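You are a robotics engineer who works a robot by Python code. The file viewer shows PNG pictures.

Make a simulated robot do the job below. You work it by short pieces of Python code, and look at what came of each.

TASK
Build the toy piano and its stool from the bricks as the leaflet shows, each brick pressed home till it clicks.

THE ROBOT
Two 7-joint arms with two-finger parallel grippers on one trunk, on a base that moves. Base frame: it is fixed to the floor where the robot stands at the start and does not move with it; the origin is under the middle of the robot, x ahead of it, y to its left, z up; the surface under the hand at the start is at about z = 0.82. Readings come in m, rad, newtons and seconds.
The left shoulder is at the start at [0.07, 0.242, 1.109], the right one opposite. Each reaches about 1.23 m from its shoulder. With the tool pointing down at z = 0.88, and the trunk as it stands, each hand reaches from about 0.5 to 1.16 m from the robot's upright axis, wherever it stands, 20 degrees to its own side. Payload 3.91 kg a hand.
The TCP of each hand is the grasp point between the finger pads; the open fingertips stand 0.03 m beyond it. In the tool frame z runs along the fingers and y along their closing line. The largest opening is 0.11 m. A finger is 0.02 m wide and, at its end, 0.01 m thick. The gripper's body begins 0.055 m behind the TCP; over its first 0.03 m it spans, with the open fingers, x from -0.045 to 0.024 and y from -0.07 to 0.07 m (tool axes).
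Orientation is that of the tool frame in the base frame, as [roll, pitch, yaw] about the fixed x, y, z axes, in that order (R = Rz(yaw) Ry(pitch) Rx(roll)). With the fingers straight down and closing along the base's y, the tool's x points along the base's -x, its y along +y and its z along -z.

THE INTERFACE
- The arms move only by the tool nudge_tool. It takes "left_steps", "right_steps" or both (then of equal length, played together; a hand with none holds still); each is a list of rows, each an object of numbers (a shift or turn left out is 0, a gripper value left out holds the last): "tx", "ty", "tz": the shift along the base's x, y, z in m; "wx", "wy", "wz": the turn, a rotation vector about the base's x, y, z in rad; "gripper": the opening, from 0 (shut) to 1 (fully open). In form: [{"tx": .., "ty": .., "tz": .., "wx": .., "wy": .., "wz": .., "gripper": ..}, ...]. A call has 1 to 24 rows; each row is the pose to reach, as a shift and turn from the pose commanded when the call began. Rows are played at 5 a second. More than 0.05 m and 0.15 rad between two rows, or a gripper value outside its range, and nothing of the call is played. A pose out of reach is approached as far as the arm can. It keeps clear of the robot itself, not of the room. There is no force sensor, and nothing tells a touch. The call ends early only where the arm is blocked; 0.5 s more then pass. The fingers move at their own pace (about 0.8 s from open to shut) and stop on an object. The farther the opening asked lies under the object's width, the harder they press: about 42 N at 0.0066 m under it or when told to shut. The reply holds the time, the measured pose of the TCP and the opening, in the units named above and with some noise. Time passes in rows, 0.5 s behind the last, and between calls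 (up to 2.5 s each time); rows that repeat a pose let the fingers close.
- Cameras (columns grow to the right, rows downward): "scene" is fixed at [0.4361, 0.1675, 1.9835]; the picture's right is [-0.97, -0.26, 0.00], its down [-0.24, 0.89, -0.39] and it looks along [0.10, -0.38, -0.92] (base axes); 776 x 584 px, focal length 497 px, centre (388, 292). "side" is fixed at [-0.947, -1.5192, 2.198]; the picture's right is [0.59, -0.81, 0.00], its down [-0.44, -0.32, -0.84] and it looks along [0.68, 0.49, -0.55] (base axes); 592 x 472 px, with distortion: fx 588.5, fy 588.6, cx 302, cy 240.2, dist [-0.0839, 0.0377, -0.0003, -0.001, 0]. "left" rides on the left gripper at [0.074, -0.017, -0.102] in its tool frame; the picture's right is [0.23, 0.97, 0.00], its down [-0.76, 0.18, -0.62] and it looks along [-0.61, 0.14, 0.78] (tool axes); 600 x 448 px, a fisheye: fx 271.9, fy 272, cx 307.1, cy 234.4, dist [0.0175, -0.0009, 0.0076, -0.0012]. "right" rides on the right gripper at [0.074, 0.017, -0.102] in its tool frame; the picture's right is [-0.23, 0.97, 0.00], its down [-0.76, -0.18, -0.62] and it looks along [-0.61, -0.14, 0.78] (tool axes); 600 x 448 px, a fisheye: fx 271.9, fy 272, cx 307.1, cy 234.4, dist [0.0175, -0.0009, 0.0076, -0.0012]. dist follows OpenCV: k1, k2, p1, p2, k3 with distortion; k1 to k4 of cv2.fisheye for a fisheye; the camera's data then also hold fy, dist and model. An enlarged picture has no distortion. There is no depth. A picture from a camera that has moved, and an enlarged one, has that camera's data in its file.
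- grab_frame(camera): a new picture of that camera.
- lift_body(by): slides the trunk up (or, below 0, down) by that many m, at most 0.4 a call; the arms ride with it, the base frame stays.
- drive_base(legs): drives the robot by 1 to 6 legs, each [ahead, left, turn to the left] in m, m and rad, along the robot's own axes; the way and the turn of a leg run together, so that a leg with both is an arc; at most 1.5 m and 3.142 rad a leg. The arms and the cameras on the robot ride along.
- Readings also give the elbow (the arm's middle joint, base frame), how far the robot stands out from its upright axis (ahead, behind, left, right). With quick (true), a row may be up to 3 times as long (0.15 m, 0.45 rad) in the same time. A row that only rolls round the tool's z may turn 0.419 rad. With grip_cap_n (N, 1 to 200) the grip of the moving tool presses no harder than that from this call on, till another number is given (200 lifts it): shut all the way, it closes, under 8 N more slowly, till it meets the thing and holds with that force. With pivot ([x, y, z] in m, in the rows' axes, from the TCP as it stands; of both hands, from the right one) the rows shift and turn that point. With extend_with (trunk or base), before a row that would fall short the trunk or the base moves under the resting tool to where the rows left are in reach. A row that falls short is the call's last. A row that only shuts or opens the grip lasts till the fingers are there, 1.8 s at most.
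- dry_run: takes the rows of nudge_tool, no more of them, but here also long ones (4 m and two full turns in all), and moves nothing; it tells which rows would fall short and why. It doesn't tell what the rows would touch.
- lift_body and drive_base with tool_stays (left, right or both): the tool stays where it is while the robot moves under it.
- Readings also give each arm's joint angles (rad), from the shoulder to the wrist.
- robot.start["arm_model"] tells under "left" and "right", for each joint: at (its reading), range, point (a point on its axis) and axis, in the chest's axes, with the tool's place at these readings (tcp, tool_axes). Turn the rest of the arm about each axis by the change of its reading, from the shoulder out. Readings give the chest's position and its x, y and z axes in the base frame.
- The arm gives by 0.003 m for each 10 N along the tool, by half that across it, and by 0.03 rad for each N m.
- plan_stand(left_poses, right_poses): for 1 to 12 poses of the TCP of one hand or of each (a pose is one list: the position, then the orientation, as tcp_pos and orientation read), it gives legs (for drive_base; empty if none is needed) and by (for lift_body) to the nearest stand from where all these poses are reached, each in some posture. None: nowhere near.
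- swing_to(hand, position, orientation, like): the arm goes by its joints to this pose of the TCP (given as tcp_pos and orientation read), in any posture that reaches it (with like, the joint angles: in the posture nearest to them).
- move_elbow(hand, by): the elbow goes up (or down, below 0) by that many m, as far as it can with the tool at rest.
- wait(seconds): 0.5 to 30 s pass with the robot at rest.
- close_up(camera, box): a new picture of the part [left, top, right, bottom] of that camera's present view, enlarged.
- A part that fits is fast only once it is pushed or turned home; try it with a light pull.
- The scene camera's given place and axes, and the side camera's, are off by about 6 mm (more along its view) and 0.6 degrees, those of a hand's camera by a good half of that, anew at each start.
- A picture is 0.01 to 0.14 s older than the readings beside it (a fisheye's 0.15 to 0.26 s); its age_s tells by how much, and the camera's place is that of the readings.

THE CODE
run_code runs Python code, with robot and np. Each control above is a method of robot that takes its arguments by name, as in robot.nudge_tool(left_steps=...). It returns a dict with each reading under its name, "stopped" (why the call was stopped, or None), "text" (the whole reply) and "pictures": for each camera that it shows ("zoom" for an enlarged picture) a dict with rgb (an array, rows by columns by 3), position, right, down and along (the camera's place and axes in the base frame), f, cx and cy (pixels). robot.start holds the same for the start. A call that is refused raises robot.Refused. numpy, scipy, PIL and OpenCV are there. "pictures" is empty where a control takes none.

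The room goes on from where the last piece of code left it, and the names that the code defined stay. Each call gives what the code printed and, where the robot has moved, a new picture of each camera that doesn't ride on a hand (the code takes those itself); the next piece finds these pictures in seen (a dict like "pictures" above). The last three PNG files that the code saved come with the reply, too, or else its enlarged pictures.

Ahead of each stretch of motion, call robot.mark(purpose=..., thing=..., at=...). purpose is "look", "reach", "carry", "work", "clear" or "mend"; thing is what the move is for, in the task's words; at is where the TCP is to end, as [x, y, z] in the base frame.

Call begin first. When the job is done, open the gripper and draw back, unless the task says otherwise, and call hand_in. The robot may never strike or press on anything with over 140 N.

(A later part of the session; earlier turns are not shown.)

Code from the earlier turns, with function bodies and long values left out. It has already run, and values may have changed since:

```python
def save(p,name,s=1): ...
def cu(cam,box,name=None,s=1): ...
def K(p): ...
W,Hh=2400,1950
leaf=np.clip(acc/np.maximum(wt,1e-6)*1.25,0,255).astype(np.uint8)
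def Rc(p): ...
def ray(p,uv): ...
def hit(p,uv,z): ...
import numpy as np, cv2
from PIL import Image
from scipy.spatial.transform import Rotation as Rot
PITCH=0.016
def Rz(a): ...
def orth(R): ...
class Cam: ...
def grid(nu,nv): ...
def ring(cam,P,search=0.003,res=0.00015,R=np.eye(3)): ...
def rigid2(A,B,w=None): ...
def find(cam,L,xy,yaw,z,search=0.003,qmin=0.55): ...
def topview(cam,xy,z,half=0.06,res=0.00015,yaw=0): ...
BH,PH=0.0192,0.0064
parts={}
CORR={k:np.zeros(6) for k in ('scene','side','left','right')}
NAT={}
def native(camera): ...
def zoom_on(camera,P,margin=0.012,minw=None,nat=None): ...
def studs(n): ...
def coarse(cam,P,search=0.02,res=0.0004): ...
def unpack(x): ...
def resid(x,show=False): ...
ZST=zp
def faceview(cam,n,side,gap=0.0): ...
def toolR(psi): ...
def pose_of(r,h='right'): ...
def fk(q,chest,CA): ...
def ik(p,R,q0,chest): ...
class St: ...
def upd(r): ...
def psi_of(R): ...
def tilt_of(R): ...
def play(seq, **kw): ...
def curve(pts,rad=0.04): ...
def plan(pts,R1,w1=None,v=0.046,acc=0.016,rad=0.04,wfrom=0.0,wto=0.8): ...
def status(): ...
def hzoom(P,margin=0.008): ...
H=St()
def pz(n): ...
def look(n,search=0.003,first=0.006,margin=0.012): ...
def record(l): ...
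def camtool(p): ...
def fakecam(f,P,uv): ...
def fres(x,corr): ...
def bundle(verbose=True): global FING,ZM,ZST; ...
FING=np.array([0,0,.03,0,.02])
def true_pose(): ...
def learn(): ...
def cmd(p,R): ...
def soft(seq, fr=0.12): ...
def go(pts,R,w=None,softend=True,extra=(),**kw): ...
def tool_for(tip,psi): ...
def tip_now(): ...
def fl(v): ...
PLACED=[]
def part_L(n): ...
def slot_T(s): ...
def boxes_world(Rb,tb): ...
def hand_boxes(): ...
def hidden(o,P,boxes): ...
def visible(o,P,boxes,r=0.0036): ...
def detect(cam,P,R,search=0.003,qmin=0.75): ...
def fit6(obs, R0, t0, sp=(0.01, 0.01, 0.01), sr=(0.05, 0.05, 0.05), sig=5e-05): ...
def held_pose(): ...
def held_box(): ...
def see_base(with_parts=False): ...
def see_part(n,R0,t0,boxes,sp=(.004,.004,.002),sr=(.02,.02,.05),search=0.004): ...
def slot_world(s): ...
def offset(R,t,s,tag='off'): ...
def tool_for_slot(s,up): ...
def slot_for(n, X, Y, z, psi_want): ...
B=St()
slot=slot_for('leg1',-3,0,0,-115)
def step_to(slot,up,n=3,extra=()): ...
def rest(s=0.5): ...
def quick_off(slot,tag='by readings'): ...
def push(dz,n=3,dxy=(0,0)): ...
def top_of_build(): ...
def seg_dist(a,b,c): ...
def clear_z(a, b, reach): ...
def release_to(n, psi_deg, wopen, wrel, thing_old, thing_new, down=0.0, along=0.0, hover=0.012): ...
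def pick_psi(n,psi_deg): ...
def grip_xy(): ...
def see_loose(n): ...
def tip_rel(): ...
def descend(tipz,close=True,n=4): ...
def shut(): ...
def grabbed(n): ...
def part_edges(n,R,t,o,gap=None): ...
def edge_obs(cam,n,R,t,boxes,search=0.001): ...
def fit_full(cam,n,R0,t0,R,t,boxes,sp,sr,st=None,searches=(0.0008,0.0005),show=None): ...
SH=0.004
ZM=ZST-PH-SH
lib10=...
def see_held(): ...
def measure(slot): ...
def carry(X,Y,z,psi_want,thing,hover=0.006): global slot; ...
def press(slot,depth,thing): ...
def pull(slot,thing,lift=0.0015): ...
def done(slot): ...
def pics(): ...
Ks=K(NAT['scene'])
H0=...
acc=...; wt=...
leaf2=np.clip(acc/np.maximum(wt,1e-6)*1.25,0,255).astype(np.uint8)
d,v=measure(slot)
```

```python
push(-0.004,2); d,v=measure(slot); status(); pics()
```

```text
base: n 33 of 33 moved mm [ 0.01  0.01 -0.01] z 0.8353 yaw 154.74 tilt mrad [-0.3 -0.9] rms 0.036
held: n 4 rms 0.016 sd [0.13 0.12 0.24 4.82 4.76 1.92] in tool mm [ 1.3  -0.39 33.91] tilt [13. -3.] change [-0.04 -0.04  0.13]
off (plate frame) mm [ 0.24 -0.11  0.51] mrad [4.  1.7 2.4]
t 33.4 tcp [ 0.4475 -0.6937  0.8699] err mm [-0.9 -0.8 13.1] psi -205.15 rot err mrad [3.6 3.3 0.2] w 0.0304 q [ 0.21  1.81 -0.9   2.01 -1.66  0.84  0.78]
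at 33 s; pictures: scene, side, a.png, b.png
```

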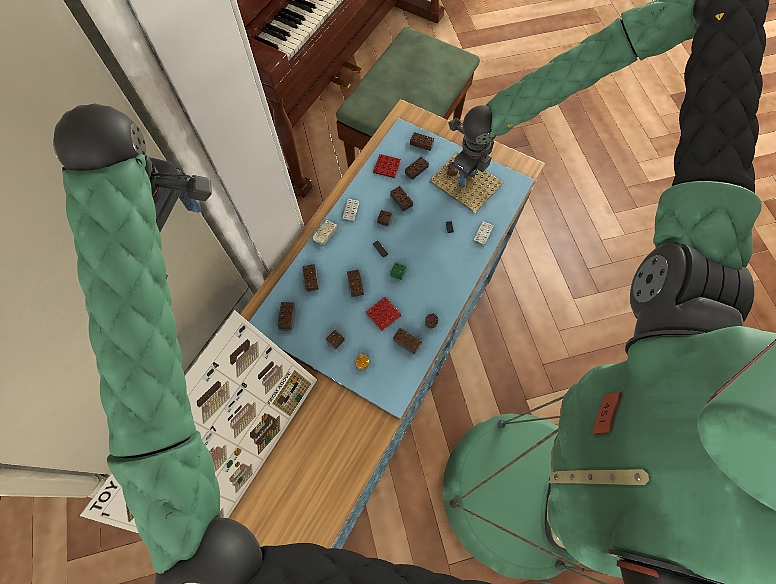

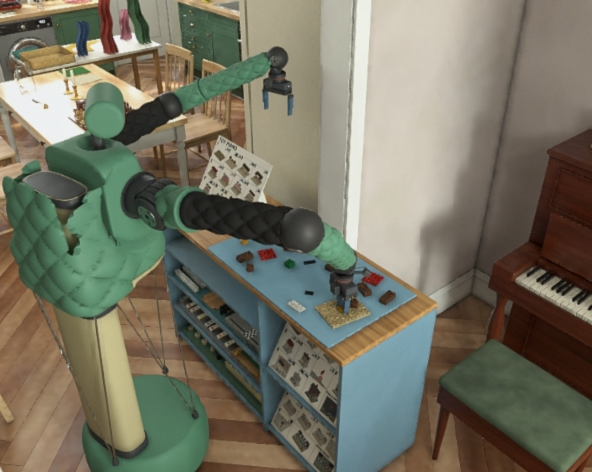

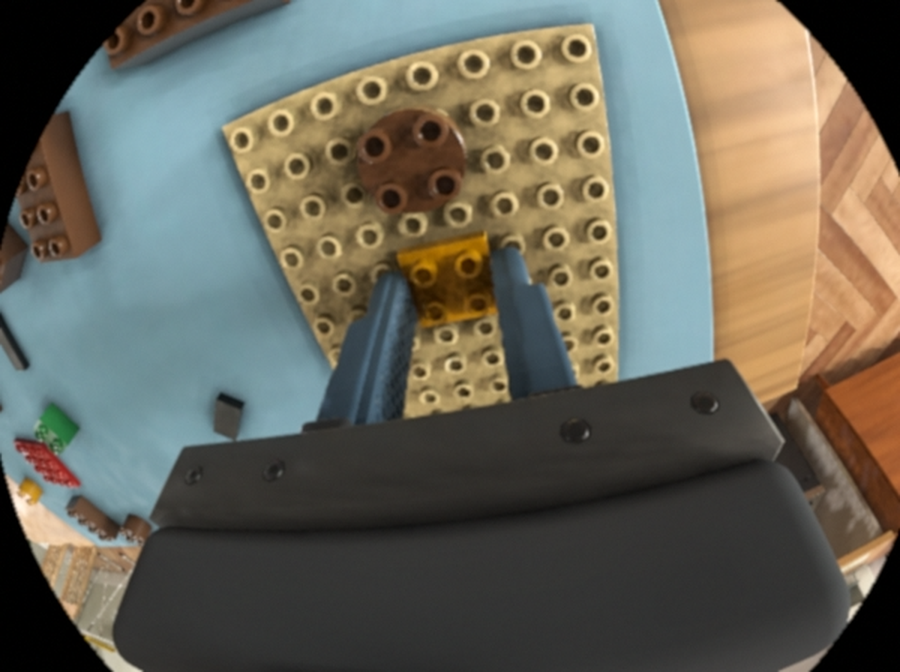

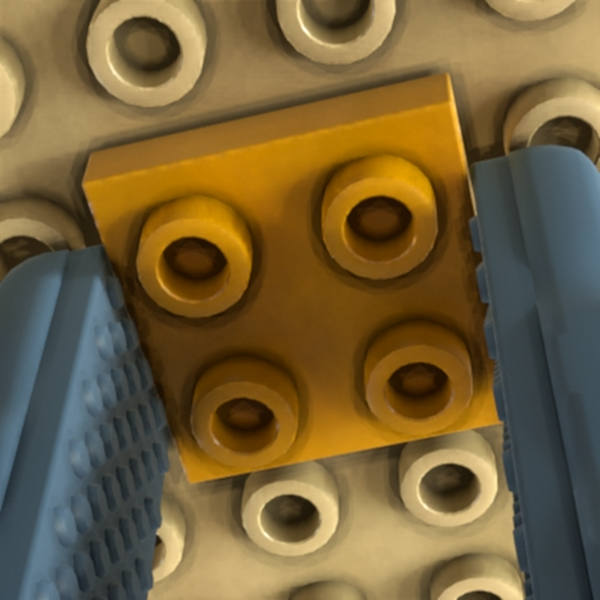

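```python
pull(slot,'orange 2x2 plate (pedals)',0.002); status(); pics()
```

```text
base: n 34 of 34 moved mm [-1.05 -0.23  0.09] z 0.8353 yaw 154.77 tilt mrad [-5.8  0.5] rms 0.032
held: n 4 rms 0.016 sd [0.13 0.11 0.24 4.83 4.77 1.91] in tool mm [ 1.32 -0.36 33.81] tilt [13. -2.] change [ 0.01  0.03 -0.09]
off (plate frame) mm [ 0.24 -0.08  0.67] mrad [ 3.4 -1.9  2.1]
plate rose mm 0.09
t 35.1 tcp [ 0.4459 -0.695   0.8711] err mm [-2.5 -2.1  2.3] psi -205.04 rot err mrad [2.3 0.6 2.2] w 0.0304 q [ 0.21  1.82 -0.9   2.02 -1.66  0.83  0.79]
at 35 s; pictures: scene, side, a.png, b.png
```

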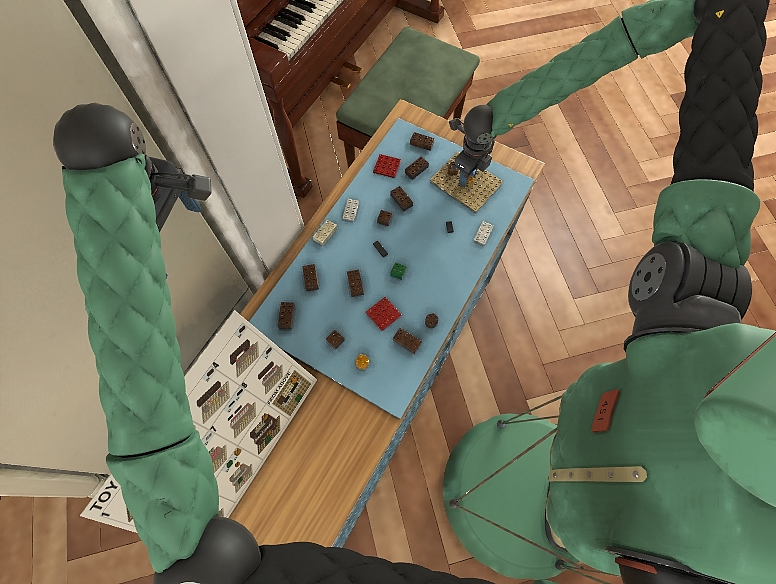

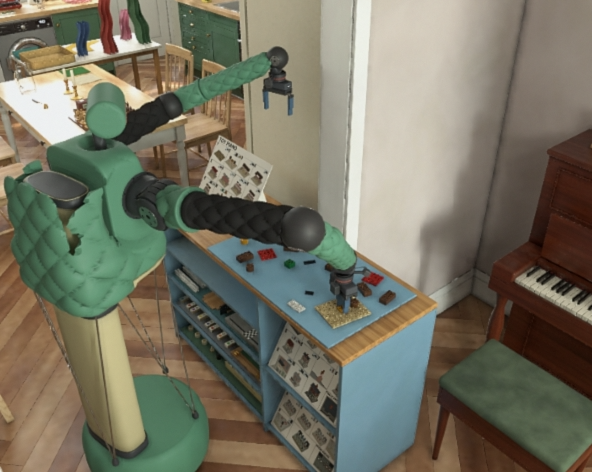

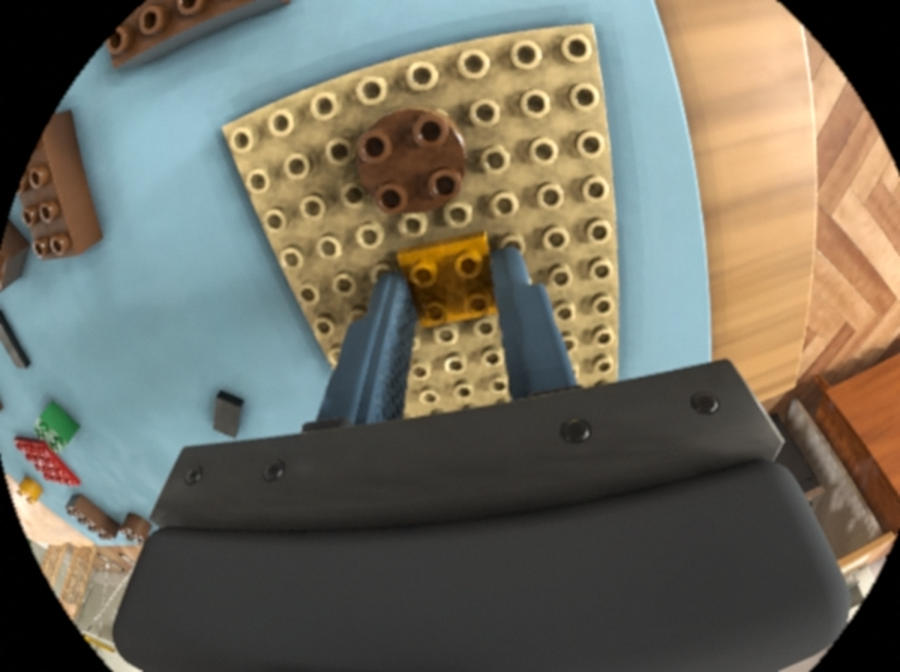

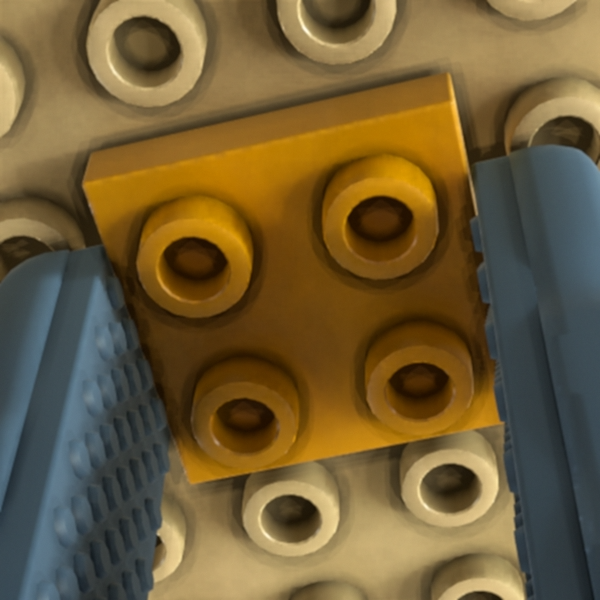

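```python
lib11=r'''
def see_placed(n,s=None,quiet=False):
    s=s or [x[1:] for x in PLACED if x[0]==n][0]; R0,t0=slot_world(s); others=[b for b,x in zip(boxes_world(B.R,B.t),PLACED) if x[0]!=n]+hand_boxes()+(held_box() if H.held!=n else [])
    if n[0]=='t':
        q=parts[n]; cam=hzoom(t0+np.array([[a*q['nu']*.008,b*.008,PH] for a in(-1,1) for b in(-1,1)])@R0.T,0.006); see_part.cam=cam
        R,t=fit_full(cam,n,R0,t0,R0,t0,others,(.0002,.0002,.003),(.01,.01,.005),searches=(0.0012,0.0006)); print(fit_full.info); return offset(R,t,s,n+' placed')
    L=part_L(n); P=L@R0.T+t0; o=Cam(H.nat,CORR['right']).t; v=visible(o,P,others,0.0032)
    if v.sum()<2: print(n,'hidden'); return
    L=L[v]; cam=hzoom(P[v],0.011); see_part.cam=cam; d=detect(cam,P[v],R0,0.003,0.7)
    if len(d)<2: print(n,'not seen'); return
    ob=[(cam,L[[k for k,_ in d]],np.array([u for _,u in d]))]
    R,t,sd,rms=fit6(ob,R0,t0,(.004,.004,.004),(.004,.004,.02),0.00003); d1=B.R.T@(t-t0)
    R,t,sd,rms=fit6(ob,R0,t0,(.00003,.00003,.004),(.02,.02,.002),0.00003)
    print(n,'studs',len(d),'free fit mm',(d1*1e3).round(2),'| gap if centred mm',((t-t0)@B.R[:,2]*1e3).round(2),'tilt',(B.R.T@R[:,2]*1e3)[:2].round(0),'rms',round(rms*1e3,3)); return (t-t0)@B.R[:,2]
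def let_go_above(slot,wrel,thing,down,above=0.004,XY=None):
    # let go and rise till the tips are just over the part's studs
    n=H.held; q=parts[n]; robot.mark(purpose='work',thing=thing+': press home with the fingertips',at=fl(true_pose()[0]+[0,0,0.006]))
    learn(); cp=H.cp+[0,0,-down]; seq=([(cp,H.cR,H.cw)] if down else [])+[(cp,H.cR,wrel)]
    rise=q['h']+(0 if n[0]=='t' else SH)-(H.ht[2]-TIPC)+above
    seq+=[(cp+[0,0,rise*f],H.cR,wrel) for f in(.6,1)]; play(seq); done(slot); H.held=None
TIPC=0.0305
def tip_cmd(X,Y,z):
    # commanded pose that puts the shut tips' middle at this point of the plate's frame
    p,R=true_pose(); Rw=toolR(psi_of(R)); return cmd(B.t+B.R@[X*PITCH,Y*PITCH,z]-Rw@[FING[0],FING[1],TIPC],Rw)
def tip_press(X,Y,z,depth,w=0.0,back=0.004):
    learn(); pc,Rc_=tip_cmd(X,Y,z); seq=[]
    if H.cw!=w: seq+=[(H.cp,H.cR,w)]
    dl=np.linalg.norm((pc-H.cp)[:2])
    if dl>0.002:
        m=int(dl/0.02)+2; seq+=[(np.r_[(H.cp+(pc-H.cp)*f)[:2],max(H.cp[2],pc[2]+0.003)],Rc_,w) for f in np.linspace(0,1,m+1)[1:]]
    seq+=[(pc+[0,0,dz],Rc_,w) for dz in np.linspace(0.001,-depth,max(3,int(round(depth/0.0035))+1))]; seq.append(seq[-1])
    if back: seq+=[(pc+[0,0,dz],Rc_,w) for dz in(-depth*.4,back*.5,back)]
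    play(seq)
'''
open('lib11.py','w').write(lib11); exec(lib11)
let_go_above(slot,0.038,'orange 2x2 plate (pedals)',0.0008); rest(); see_base(); see_placed('leg1'); see_placed('oplate'); pics()
```

```text
base: n 38 of 38 moved mm [ 0.49 -0.25 -0.17] z 0.8342 yaw 154.83 tilt mrad [ 0.6 -1.3] rms 0.032
leg1 studs 4 free fit mm [-0.06 -0.02 -0.07] | gap if centred mm -0.08 tilt [-3. -1.] rms 0.015
oplate studs 4 free fit mm [ 0.11 -0.08  0.73] | gap if centred mm 0.89 tilt [ 5. -6.] rms 0.006
at 37 s; pictures: scene, side, a.png, b.png
```

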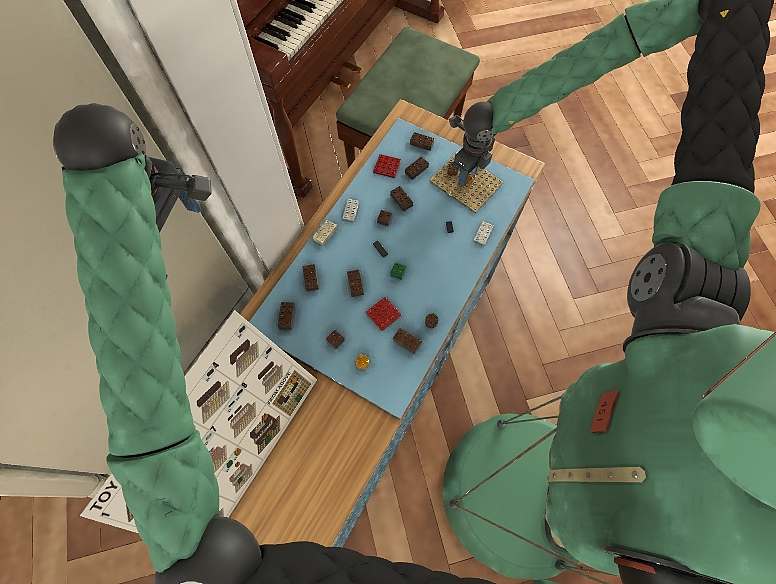

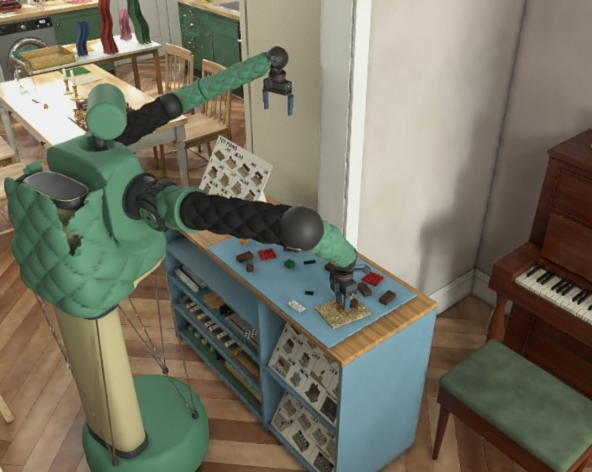

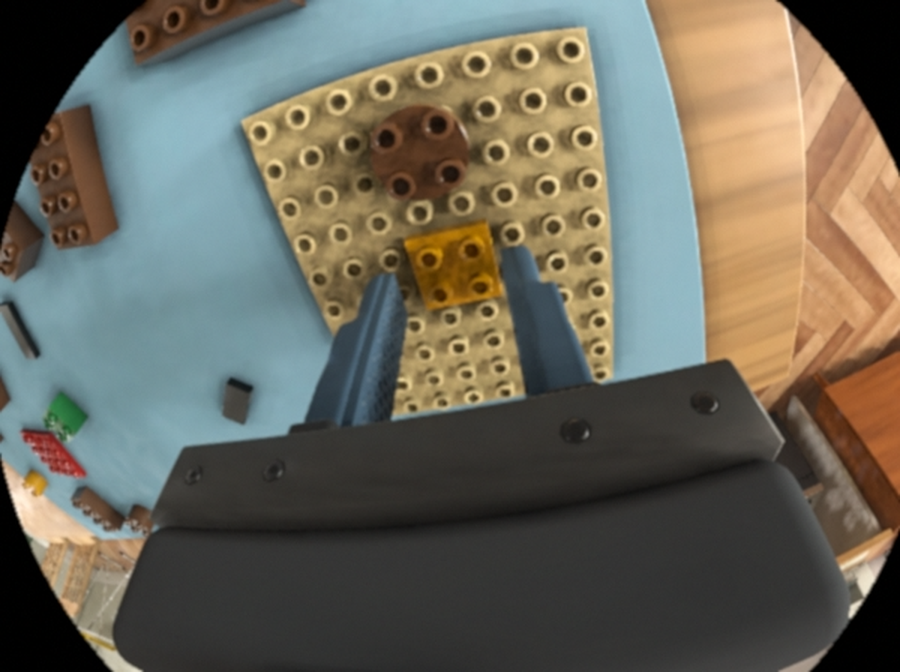

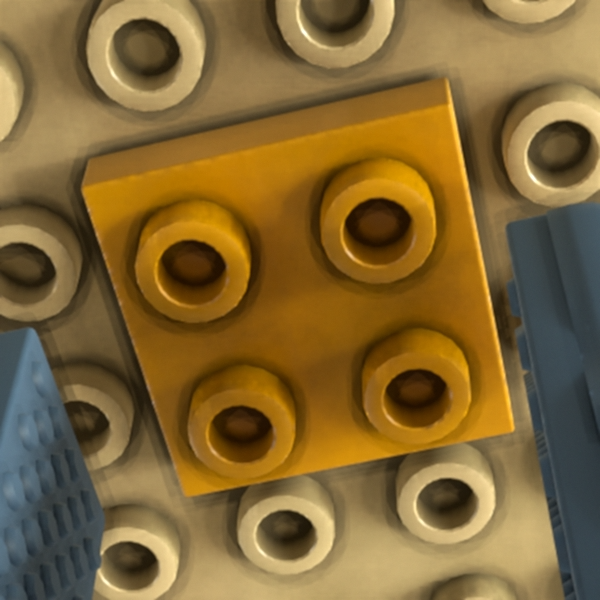

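```python
tip_press(0,0,PH+SH,0.008,w=0.006,back=0); rest(); status(); see_base()
print('tip over the stud tops mm',((B.R.T@(true_pose()[0]+true_pose()[1]@[0,0,TIPC]-B.t))[2]-PH-SH)*1e3)
robot.mark(purpose='clear',thing='orange 2x2 plate (pedals)',at=fl(true_pose()[0]+[0,0,0.022]))
play([(H.cp+[0,0,dz],H.cR,w) for dz,w in((.006,.006),(.016,.006),(.026,.046),(.030,.046))]); rest(); see_base(); see_placed('oplate'); pics()
```

```text
t 39.5 tcp [ 0.448  -0.6938  0.8764] err mm [-0.9  0.8 11. ] psi -205.15 rot err mrad [2.2 1.9 0.2] w 0.0051 q [ 0.23  1.82 -0.91  2.01 -1.63  0.86  0.76]
base: n 41 of 41 moved mm [ 0.43  0.82 -0.25] z 0.8339 yaw 154.74 tilt mrad [-1.2 -2. ] rms 0.03
tip over the stud tops mm -0.19233134847386393
base: n 48 of 48 moved mm [-0.53 -1.47  1.75] z 0.8357 yaw 154.81 tilt mrad [ 0.5 -0.8] rms 0.034
oplate studs 4 free fit mm [-0.08  0.03  0.17] | gap if centred mm 0.04 tilt [-3. -0.] rms 0.01
at 42 s; pictures: scene, side, a.png, b.png
```

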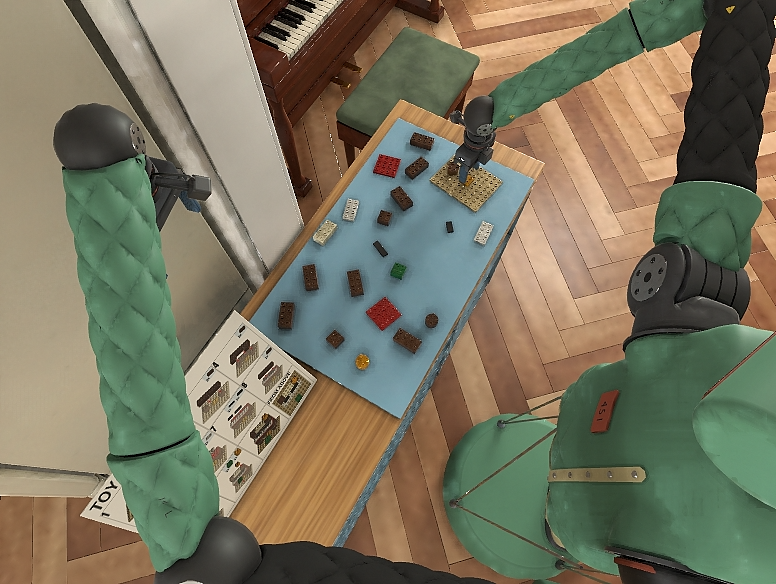

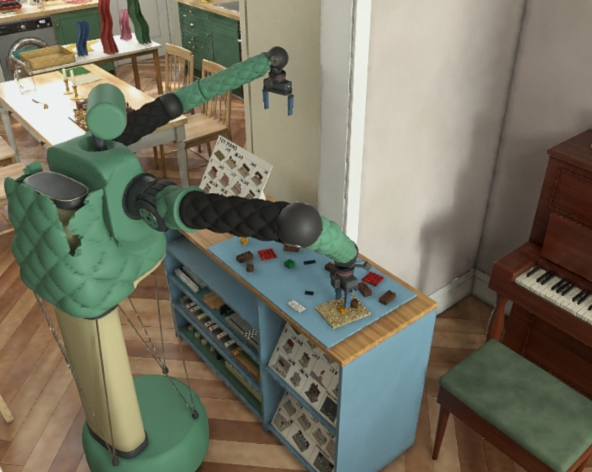

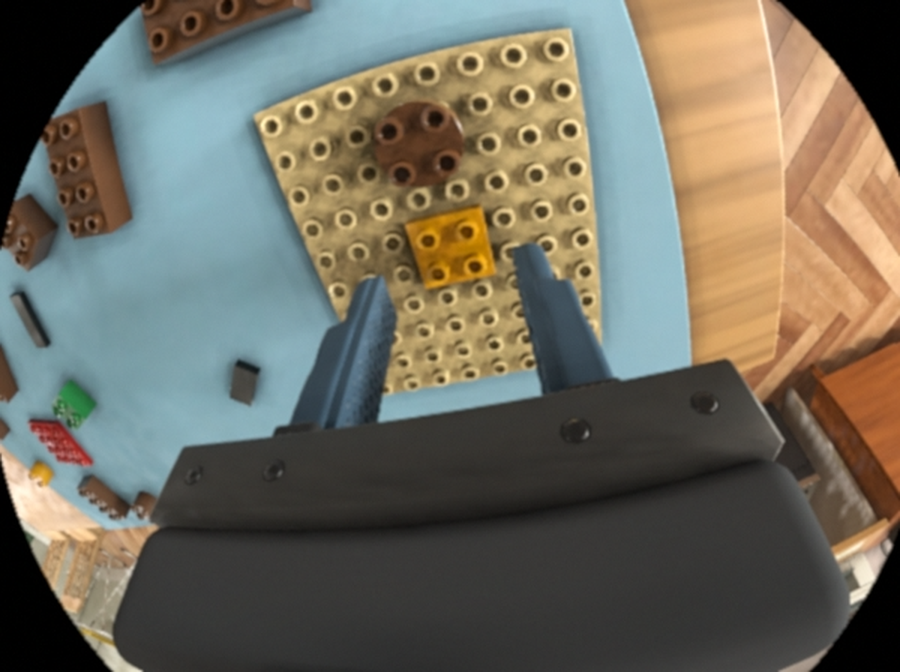

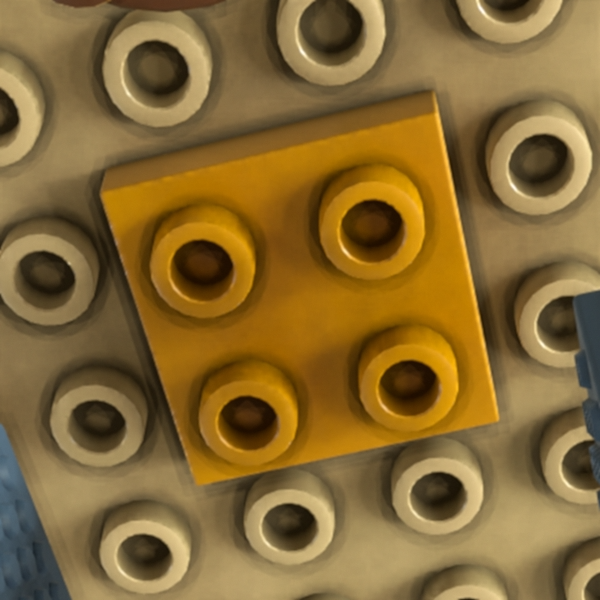

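```python
TIPC=0.0303
def rows_of(seq):
    rows=[]
    for p,R,w in seq:
        d=p-H.cp; v=Rot.from_matrix(R@H.cR.T).as_rotvec(); rows.append(dict(tx=float(d[0]),ty=float(d[1]),tz=float(d[2]),wx=float(v[0]),wy=float(v[1]),wz=float(v[2])))
    return rows
def go(pts,R,w=None,**kw):
    cp=[cmd(p,R)[0] for p in pts]; seq=plan(cp,cmd(pts[-1],R)[1],w,**kw)
    t=robot.dry_run(right_steps=rows_of(seq if len(seq)<=24 else seq[1::2]))['text']
    if 'every row is in reach' not in t: print(t); raise RuntimeError('reach')
    return play(seq)
def pick(n,tipz):
    see_loose(n); tip_rel(); descend(tipz); grabbed(n); see_held(); print('opening',H.w)
B.t[2]=ZM+PH
release_to('leg2',-138,0.046,None,None,'round brown brick (piano leg)')
pick('leg2',0.008); pics()
```

```text
t 45.4 tcp [ 0.4447 -0.266   0.8941] err mm [-3.5  1.4  4.3] psi -138.46 rot err mrad [-1.2  3.3 -3.4] w 0.0462 q [ 0.4   1.07 -0.82  2.47 -2.15  1.72  0.42]
loose leg2 n 4 rms 0.003 sd [0.11 0.07 0.21 1.88 1.88 1.46] d [-1.09  0.29  0.73] dyaw -0.07
tip from the grip point: tool x,y [-0.57  1.13] over the mat 35.65 yaw err mrad -0.1 tilt [-5.1 -1.5]
held: n 4 rms 0.004 sd [0.19 0.13 0.2  4.25 4.26 1.83] in tool mm [ 0.67 -0.3  35.71] tilt [3. 0.] change [1.04 0.1  1.26]
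opening 0.0301
at 47 s; pictures: scene, side, a.png, b.png
```

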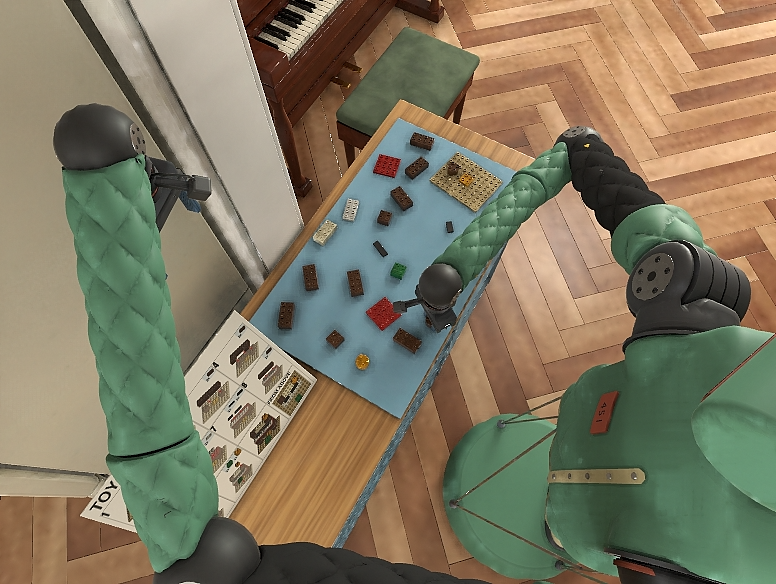

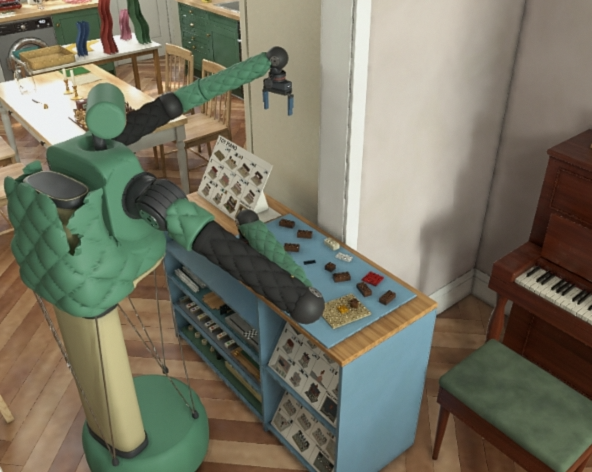

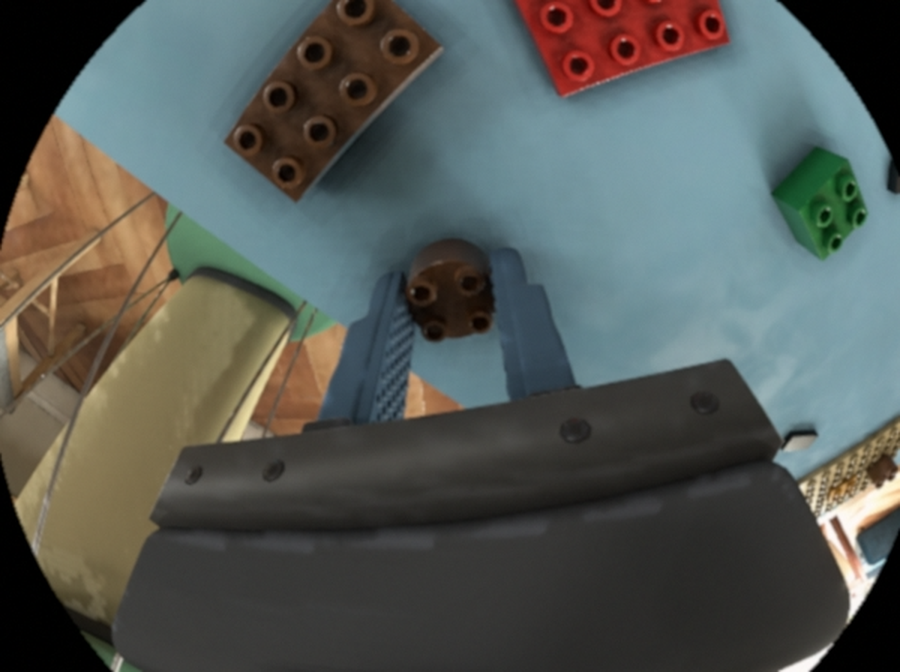

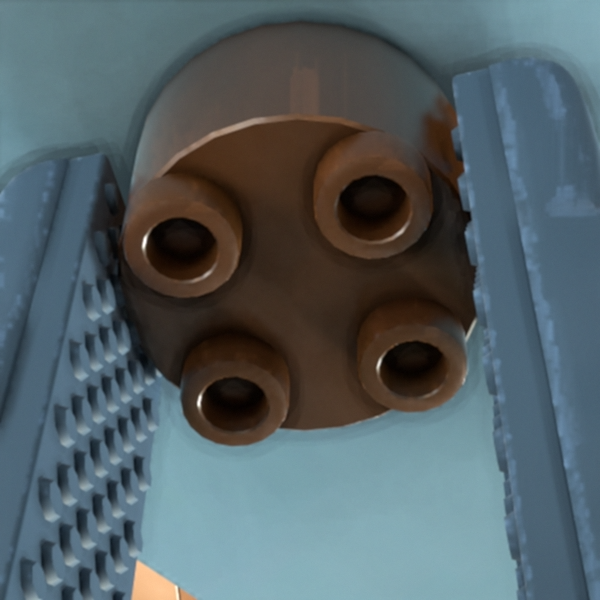

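```python
def place(X,Y,z,psi,thing,depth,tol=0.0011):
    d,v=carry(X,Y,z,psi,thing)
    for k in range(3):
        if np.hypot(*d[:2])<tol and d[2]<SH+0.0075 and abs(v[2])<0.012: break
        step_to(slot,SH+0.0022); d,v=measure(slot)
    else: print('not lined up'); return d,v
    return press(slot,depth,thing)
th='round brown brick (piano leg)'
d,v=place(3,0,0,-115,th,0.007); see_placed('leg2',slot); pics()
```

```text
slot (3, 0, 0, 0.0)
base: n 47 of 47 moved mm [-0.84 -0.62  0.32] z 0.8347 yaw 154.81 tilt mrad [1.9 2.3] rms 0.034
held: n 4 rms 0.007 sd [0.15 0.17 0.2  4.32 4.36 1.84] in tool mm [ 0.38 -0.28 35.72] tilt [14. -1.] change [-0.29  0.02  0.01]
off (plate frame) mm [-0.14  1.47 11.17] mrad [ 6.2 -0.3  2.2]
t 51.0 tcp [ 0.405  -0.6758  0.8823] err mm [-1.6 -0.5  3.2] psi -115.26 rot err mrad [ 2.4  5.7 -0.3] w 0.0301 q [ 0.22  1.9  -0.97  2.11 -1.66  0.77 -0.75]
miss [ 2.21  2.15 -0.72] [-1.5 -7.1  1.4]
base: n 47 of 47 moved mm [ 2.33  1.82 -0.3 ] z 0.8344 yaw 154.75 tilt mrad [-0.3  0.8] rms 0.039
held: n 4 rms 0.009 sd [0.15 0.17 0.21 4.35 4.38 1.83] in tool mm [ 0.33 -0.29 35.8 ] tilt [14. -1.] change [-0.06 -0.01  0.07]
off (plate frame) mm [ 0.01 -0.08  5.7 ] mrad [1.7 5.6 2.5]
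base: n 45 of 45 moved mm [-1.17  0.04  0.55] z 0.8349 yaw 154.35 tilt mrad [1.1 2.1] rms 0.03
held: n 4 rms 0.009 sd [0.16 0.17 0.2  4.35 4.38 1.86] in tool mm [ 0.33 -0.26 35.71] tilt [15. -1.] change [ 0.    0.03 -0.09]
off (plate frame) mm [-0.1   0.4  -0.03] mrad [8.8 1.  2.6]
t 54.0 tcp [ 0.405  -0.6742  0.8715] err mm [-2.1  0.2 10.1] psi -115.54 rot err mrad [-7.8  2.6 -0.7] w 0.0301 q [ 0.21  1.88 -0.97  2.1  -1.68  0.77 -0.74]
leg2 studs 4 free fit mm [-0.09  0.22 -0.01] | gap if centred mm 0.2 tilt [-4.  0.] rms 0.025
at 54 s; pictures: scene, side, a.png, b.png
```

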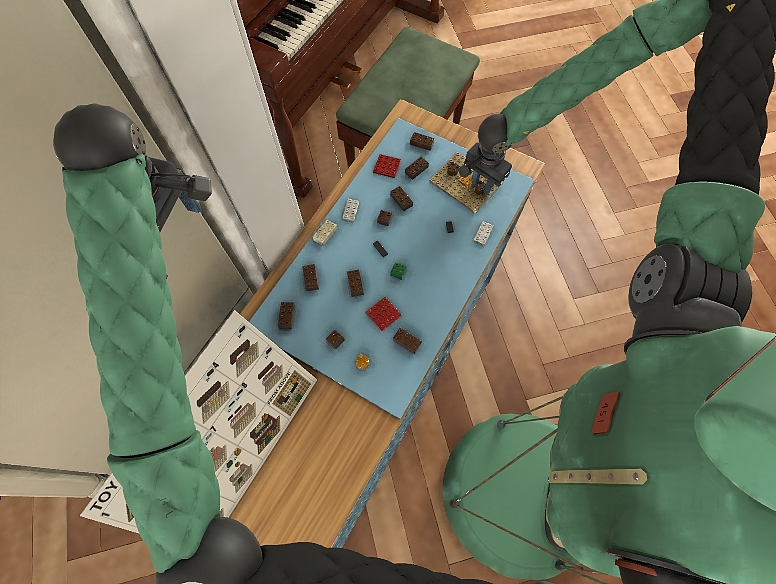

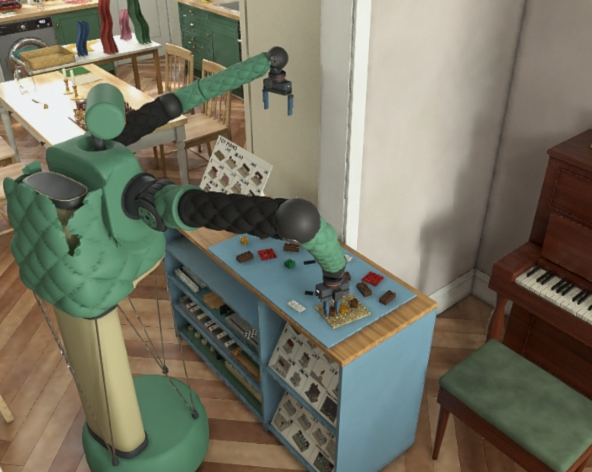

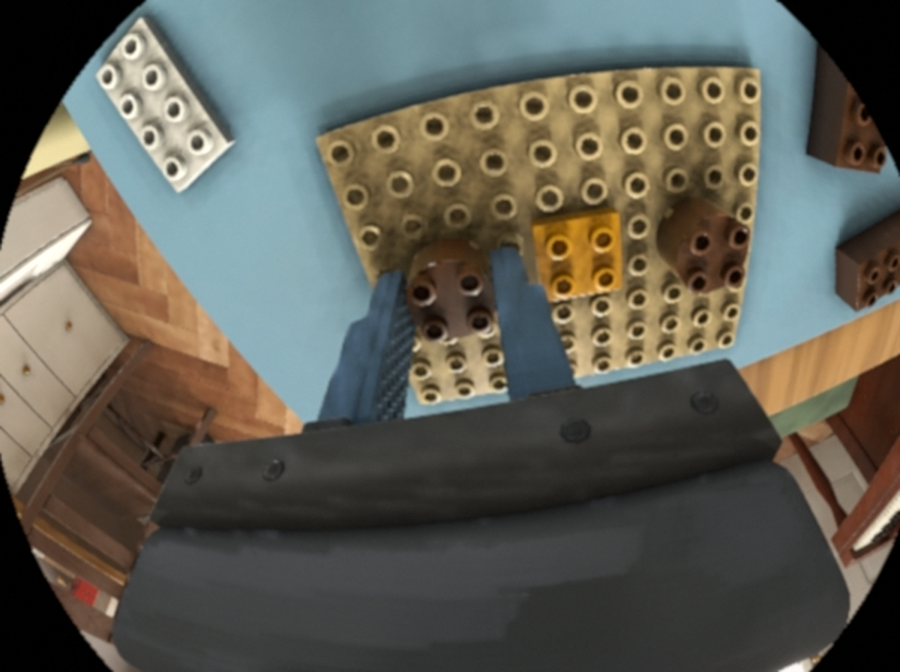

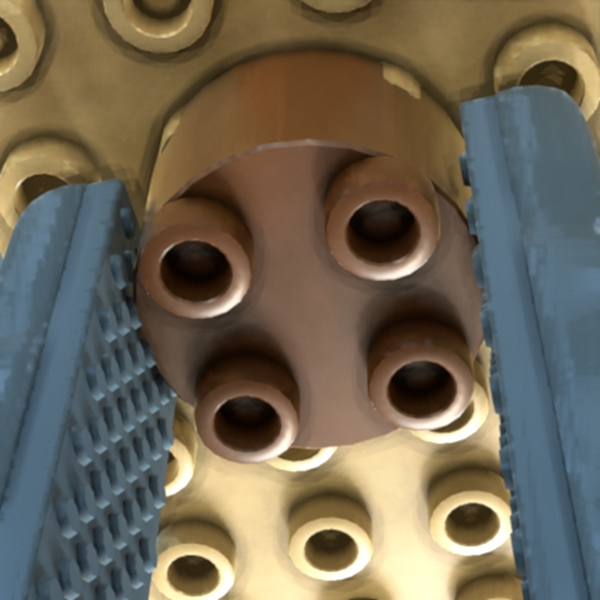

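```python
lib12=r'''
def grabbed(n):
    q=parts[n]; p,R=true_pose(); H.held=n; H.hR=R.T@Rz(q['yaw']); H.hR0=H.hR.copy(); H.ht=R.T@(np.r_[q['xy'],q.get('z',ZM)]-p); H.ht[1]=-0.0003; H.first=True
def see_held():
    n=H.held; q=parts[n]; _,t0=held_pose(); p,Rt=true_pose(); R0=Rt@H.hR0; sz=0.002 if H.first else 0.001; H.first=False
    if n[0]=='t':
        cam=hzoom(t0+np.array([[a*q['nu']*.008,b*.008,PH] for a in(-1,1) for b in(-1,1)])@R0.T,0.006); see_part.cam=cam
        R,t=fit_full(cam,n,R0,t0,Rt@H.hR,t0,hand_boxes(),(.002,.002,sz),(.008,.008,.03),searches=(0.0013,0.0007,0.0005)); see_part.info=fit_full.info
    else:
        k=0.003 if q['nu']*q['nv']<=4 else 0.006
        x=see_part(n,R0,t0,hand_boxes(),sp=(.003,.003,sz),sr=(k,k,.03))
        if x is None: return held_pose()
        R,t=x
    hR,ht=Rt.T@R,Rt.T@(t-p)
    print('held:',see_part.info,'in tool mm',(ht*1e3).round(2),'tilt',(hR[:2,2]*1e3).round(0))
    H.hR,H.ht=hR,ht; return R,t
def shifted(s,away): return (s[0]+away[0]/PITCH,s[1]+away[1]/PITCH,s[2],s[3])
def carry(X,Y,z,psi_want,thing,hover=0.006,away=(0,0)):
    global slot
    n=H.held; q=parts[n]; slot=slot_for(n,X,Y,z,psi_want); print('slot',slot); learn()
    p,R=tool_for_slot(shifted(slot,away),SH+hover); pc,_=true_pose(); below=H.ht[2]
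    robot.mark(purpose='carry',thing=thing,at=fl(tool_for_slot(slot,0)[0]))
    zc=max(clear_z(pc,p,0.05)+0.018+below,p[2]+0.012); z0=max(ZM+BH+SH+0.02+below,zc-0.03 if np.linalg.norm((p-pc)[:2])>0.25 else zc)
    go([[*pc[:2],z0],[*p[:2],zc],p],R,rad=0.03); d=measure(slot); return d
def press(slot,depth,thing):
    robot.mark(purpose='work',thing=thing+': press home',at=fl(tool_for_slot(slot,0)[0]))
    learn(); p,R=tool_for_slot(slot,0); pc,Rc_=cmd(p,R); H.home=pc.copy(); z0=H.cp[2]; dl=np.linalg.norm((pc-H.cp)[:2]); zt=pc[2]+SH
    zs=[z0-(z0-zt)*f for f in((.2,.6) if dl>0.0008 else (.5,))]+list(np.linspace(pc[2]+0.0025,pc[2]-depth,max(3,int(round((depth+.0025)/0.003))+1)))
    play([(np.r_[pc[:2],z],Rc_,H.cw) for z in zs]); H.depth=depth; d=measure(slot); status(); return d
def place(X,Y,z,psi,thing,depth,hover=0.006,away=(0,0)):
    d,v=carry(X,Y,z,psi,thing,hover,away); aw=np.array(away)
    for k in range(3):
        if np.hypot(*(d[:2]-aw))<0.0011 and d[2]<SH+0.0075 and abs(v[2])<0.012: break
        step_to(shifted(slot,away),SH+0.0028,4 if d[2]>0.015 else 3); aw=aw; d,v=measure(slot)
        if d[2]>SH+0.006: print('held up'); return d,v
    else: print('not lined up'); return d,v
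    return press(slot,depth,thing)
def pull(slot,thing,lift=0.0018):
    robot.mark(purpose='work',thing=thing+': light pull to check',at=fl(true_pose()[0]+[0,0,lift]))
    z0=B.t[2]; push(H.home[2]+lift-H.cp[2]); d=measure(slot); return d
'''
open('lib12.py','w').write(lib12); exec(lib12)
H.hR0=H.hR.copy(); H.first=False
d,v=pull(slot,th)
assert d[2]<0.0005
done(slot); th2='brown 2x4 brick'
release_to('b1',-96,0.080,0.037,th,th2,down=0.0018); pick('b1',0.0095); pics()
```

```text
base: n 47 of 47 moved mm [-0.58 -1.09  0.51] z 0.8354 yaw 154.38 tilt mrad [ 2.6 -2.1] rms 0.039
held: n 4 rms 0.006 sd [0.11 0.12 0.18 2.52 2.53 1.59] in tool mm [ 0.29 -0.29 35.81] tilt [15. -1.]
off (plate frame) mm [-0.06  0.44 -0.11] mrad [8.1 0.1 2.6]
t 59.0 tcp [ 0.5989 -0.7955  0.8911] err mm [-2.5 -0.4  0.6] psi -95.95 rot err mrad [-2.9  5.5 -1.2] w 0.0796 q [ 0.3   1.52 -0.62  1.6  -1.64  1.25 -1.4 ]
loose b1 n 8 rms 0.015 sd [0.04 0.06 0.09 1.71 1.61 0.86] d [-0.11  1.05 -0.16] dyaw 0.05
tip from the grip point: tool x,y [-2.05  1.89] over the mat 33.37 yaw err mrad -0.5 tilt [ 1.8 -2.2]
held: n 8 rms 0.012 sd [0.05 0.08 0.08 2.52 2.14 1.15] in tool mm [ 0.62 -0.45 40.26] tilt [10.  2.]
opening 0.0619
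at 61 s; pictures: scene, side, a.png, b.png
```

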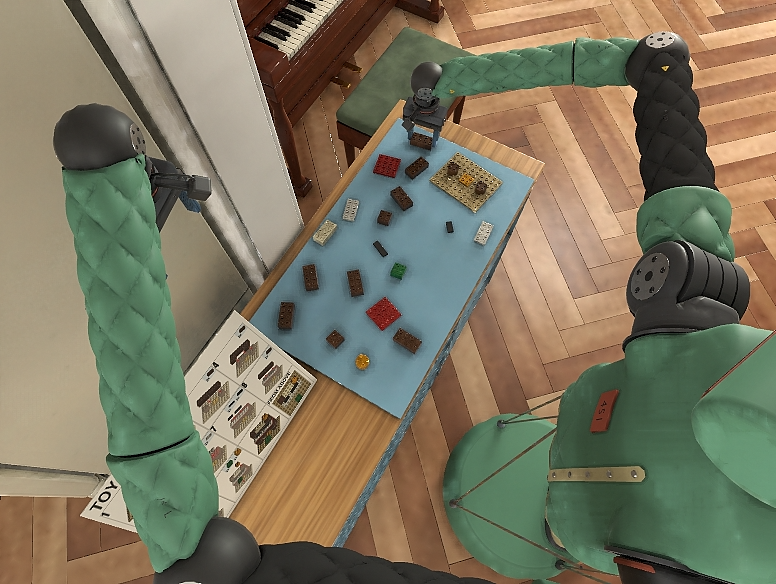

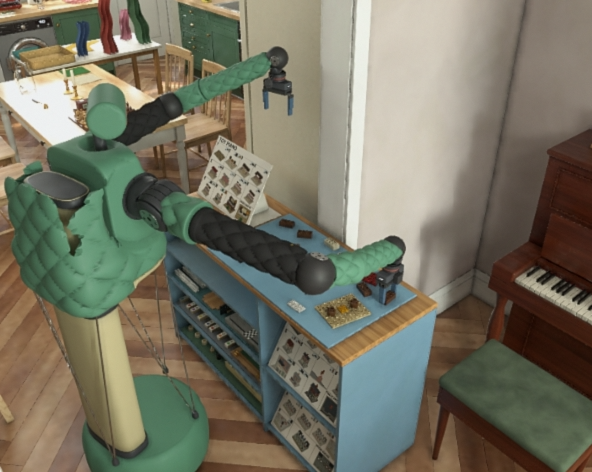

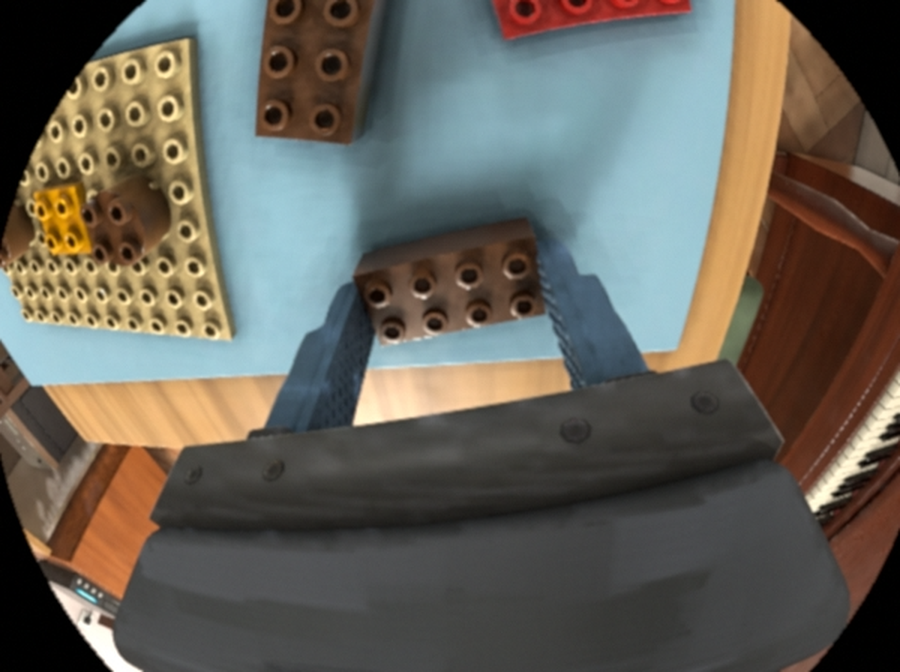

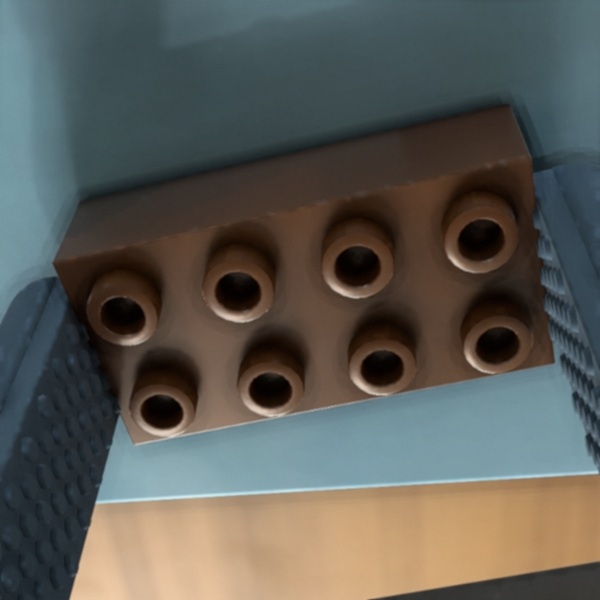

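```python
d,v=place(-2,2,0,-115,th2,0.012,hover=BH+0.005,away=(0,0.001)); see_placed('b1',slot); pics()
```

```text
slot (-2, 2, 0, 0.0)
base: n 41 of 41 moved mm [ 0.22 -0.33  0.3 ] z 0.8347 yaw 154.44 tilt mrad [4.2 0.9] rms 0.049
held: n 8 rms 0.012 sd [0.07 0.07 0.08 2.43 2.23 1.14] in tool mm [ 0.65 -0.26 40.09] tilt [12. -2.]
off (plate frame) mm [ 1.49  2.34 28.34] mrad [1.9 5.2 0.9]
miss [0.83 0.74 1.2 ] [-2.5 -3.1 -0.7]
base: n 39 of 39 moved mm [0.38 0.72 0.6 ] z 0.8353 yaw 154.37 tilt mrad [4.4 0.3] rms 0.055
held: n 8 rms 0.009 sd [0.07 0.07 0.08 2.42 2.2  1.13] in tool mm [ 0.63 -0.31 40.22] tilt [11. -2.]
off (plate frame) mm [-0.61  0.73  7.18] mrad [0.6 4.2 0.3]
base: n 39 of 39 moved mm [ 0.24  1.15 -0.6 ] z 0.8347 yaw 154.64 tilt mrad [ 3.1 -0.4] rms 0.055
held: n 8 rms 0.011 sd [0.07 0.07 0.08 2.44 2.22 1.14] in tool mm [ 0.62 -0.24 40.03] tilt [13. -4.]
off (plate frame) mm [-0.1   0.32  0.19] mrad [3.3 5.  0.8]
t 67.2 tcp [ 0.4649 -0.7363  0.8747] err mm [-0.8  1.4 14.8] psi -115.48 rot err mrad [-6.9  0.3  0.4] w 0.0619 q [ 0.21  1.8  -0.88  1.9  -1.54  0.87 -0.93]
b1 studs 8 free fit mm [-0.08  0.31  0.17] | gap if centred mm 0.32 tilt [2. 5.] rms 0.032
at 67 s; pictures: scene, side, a.png, b.png
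```

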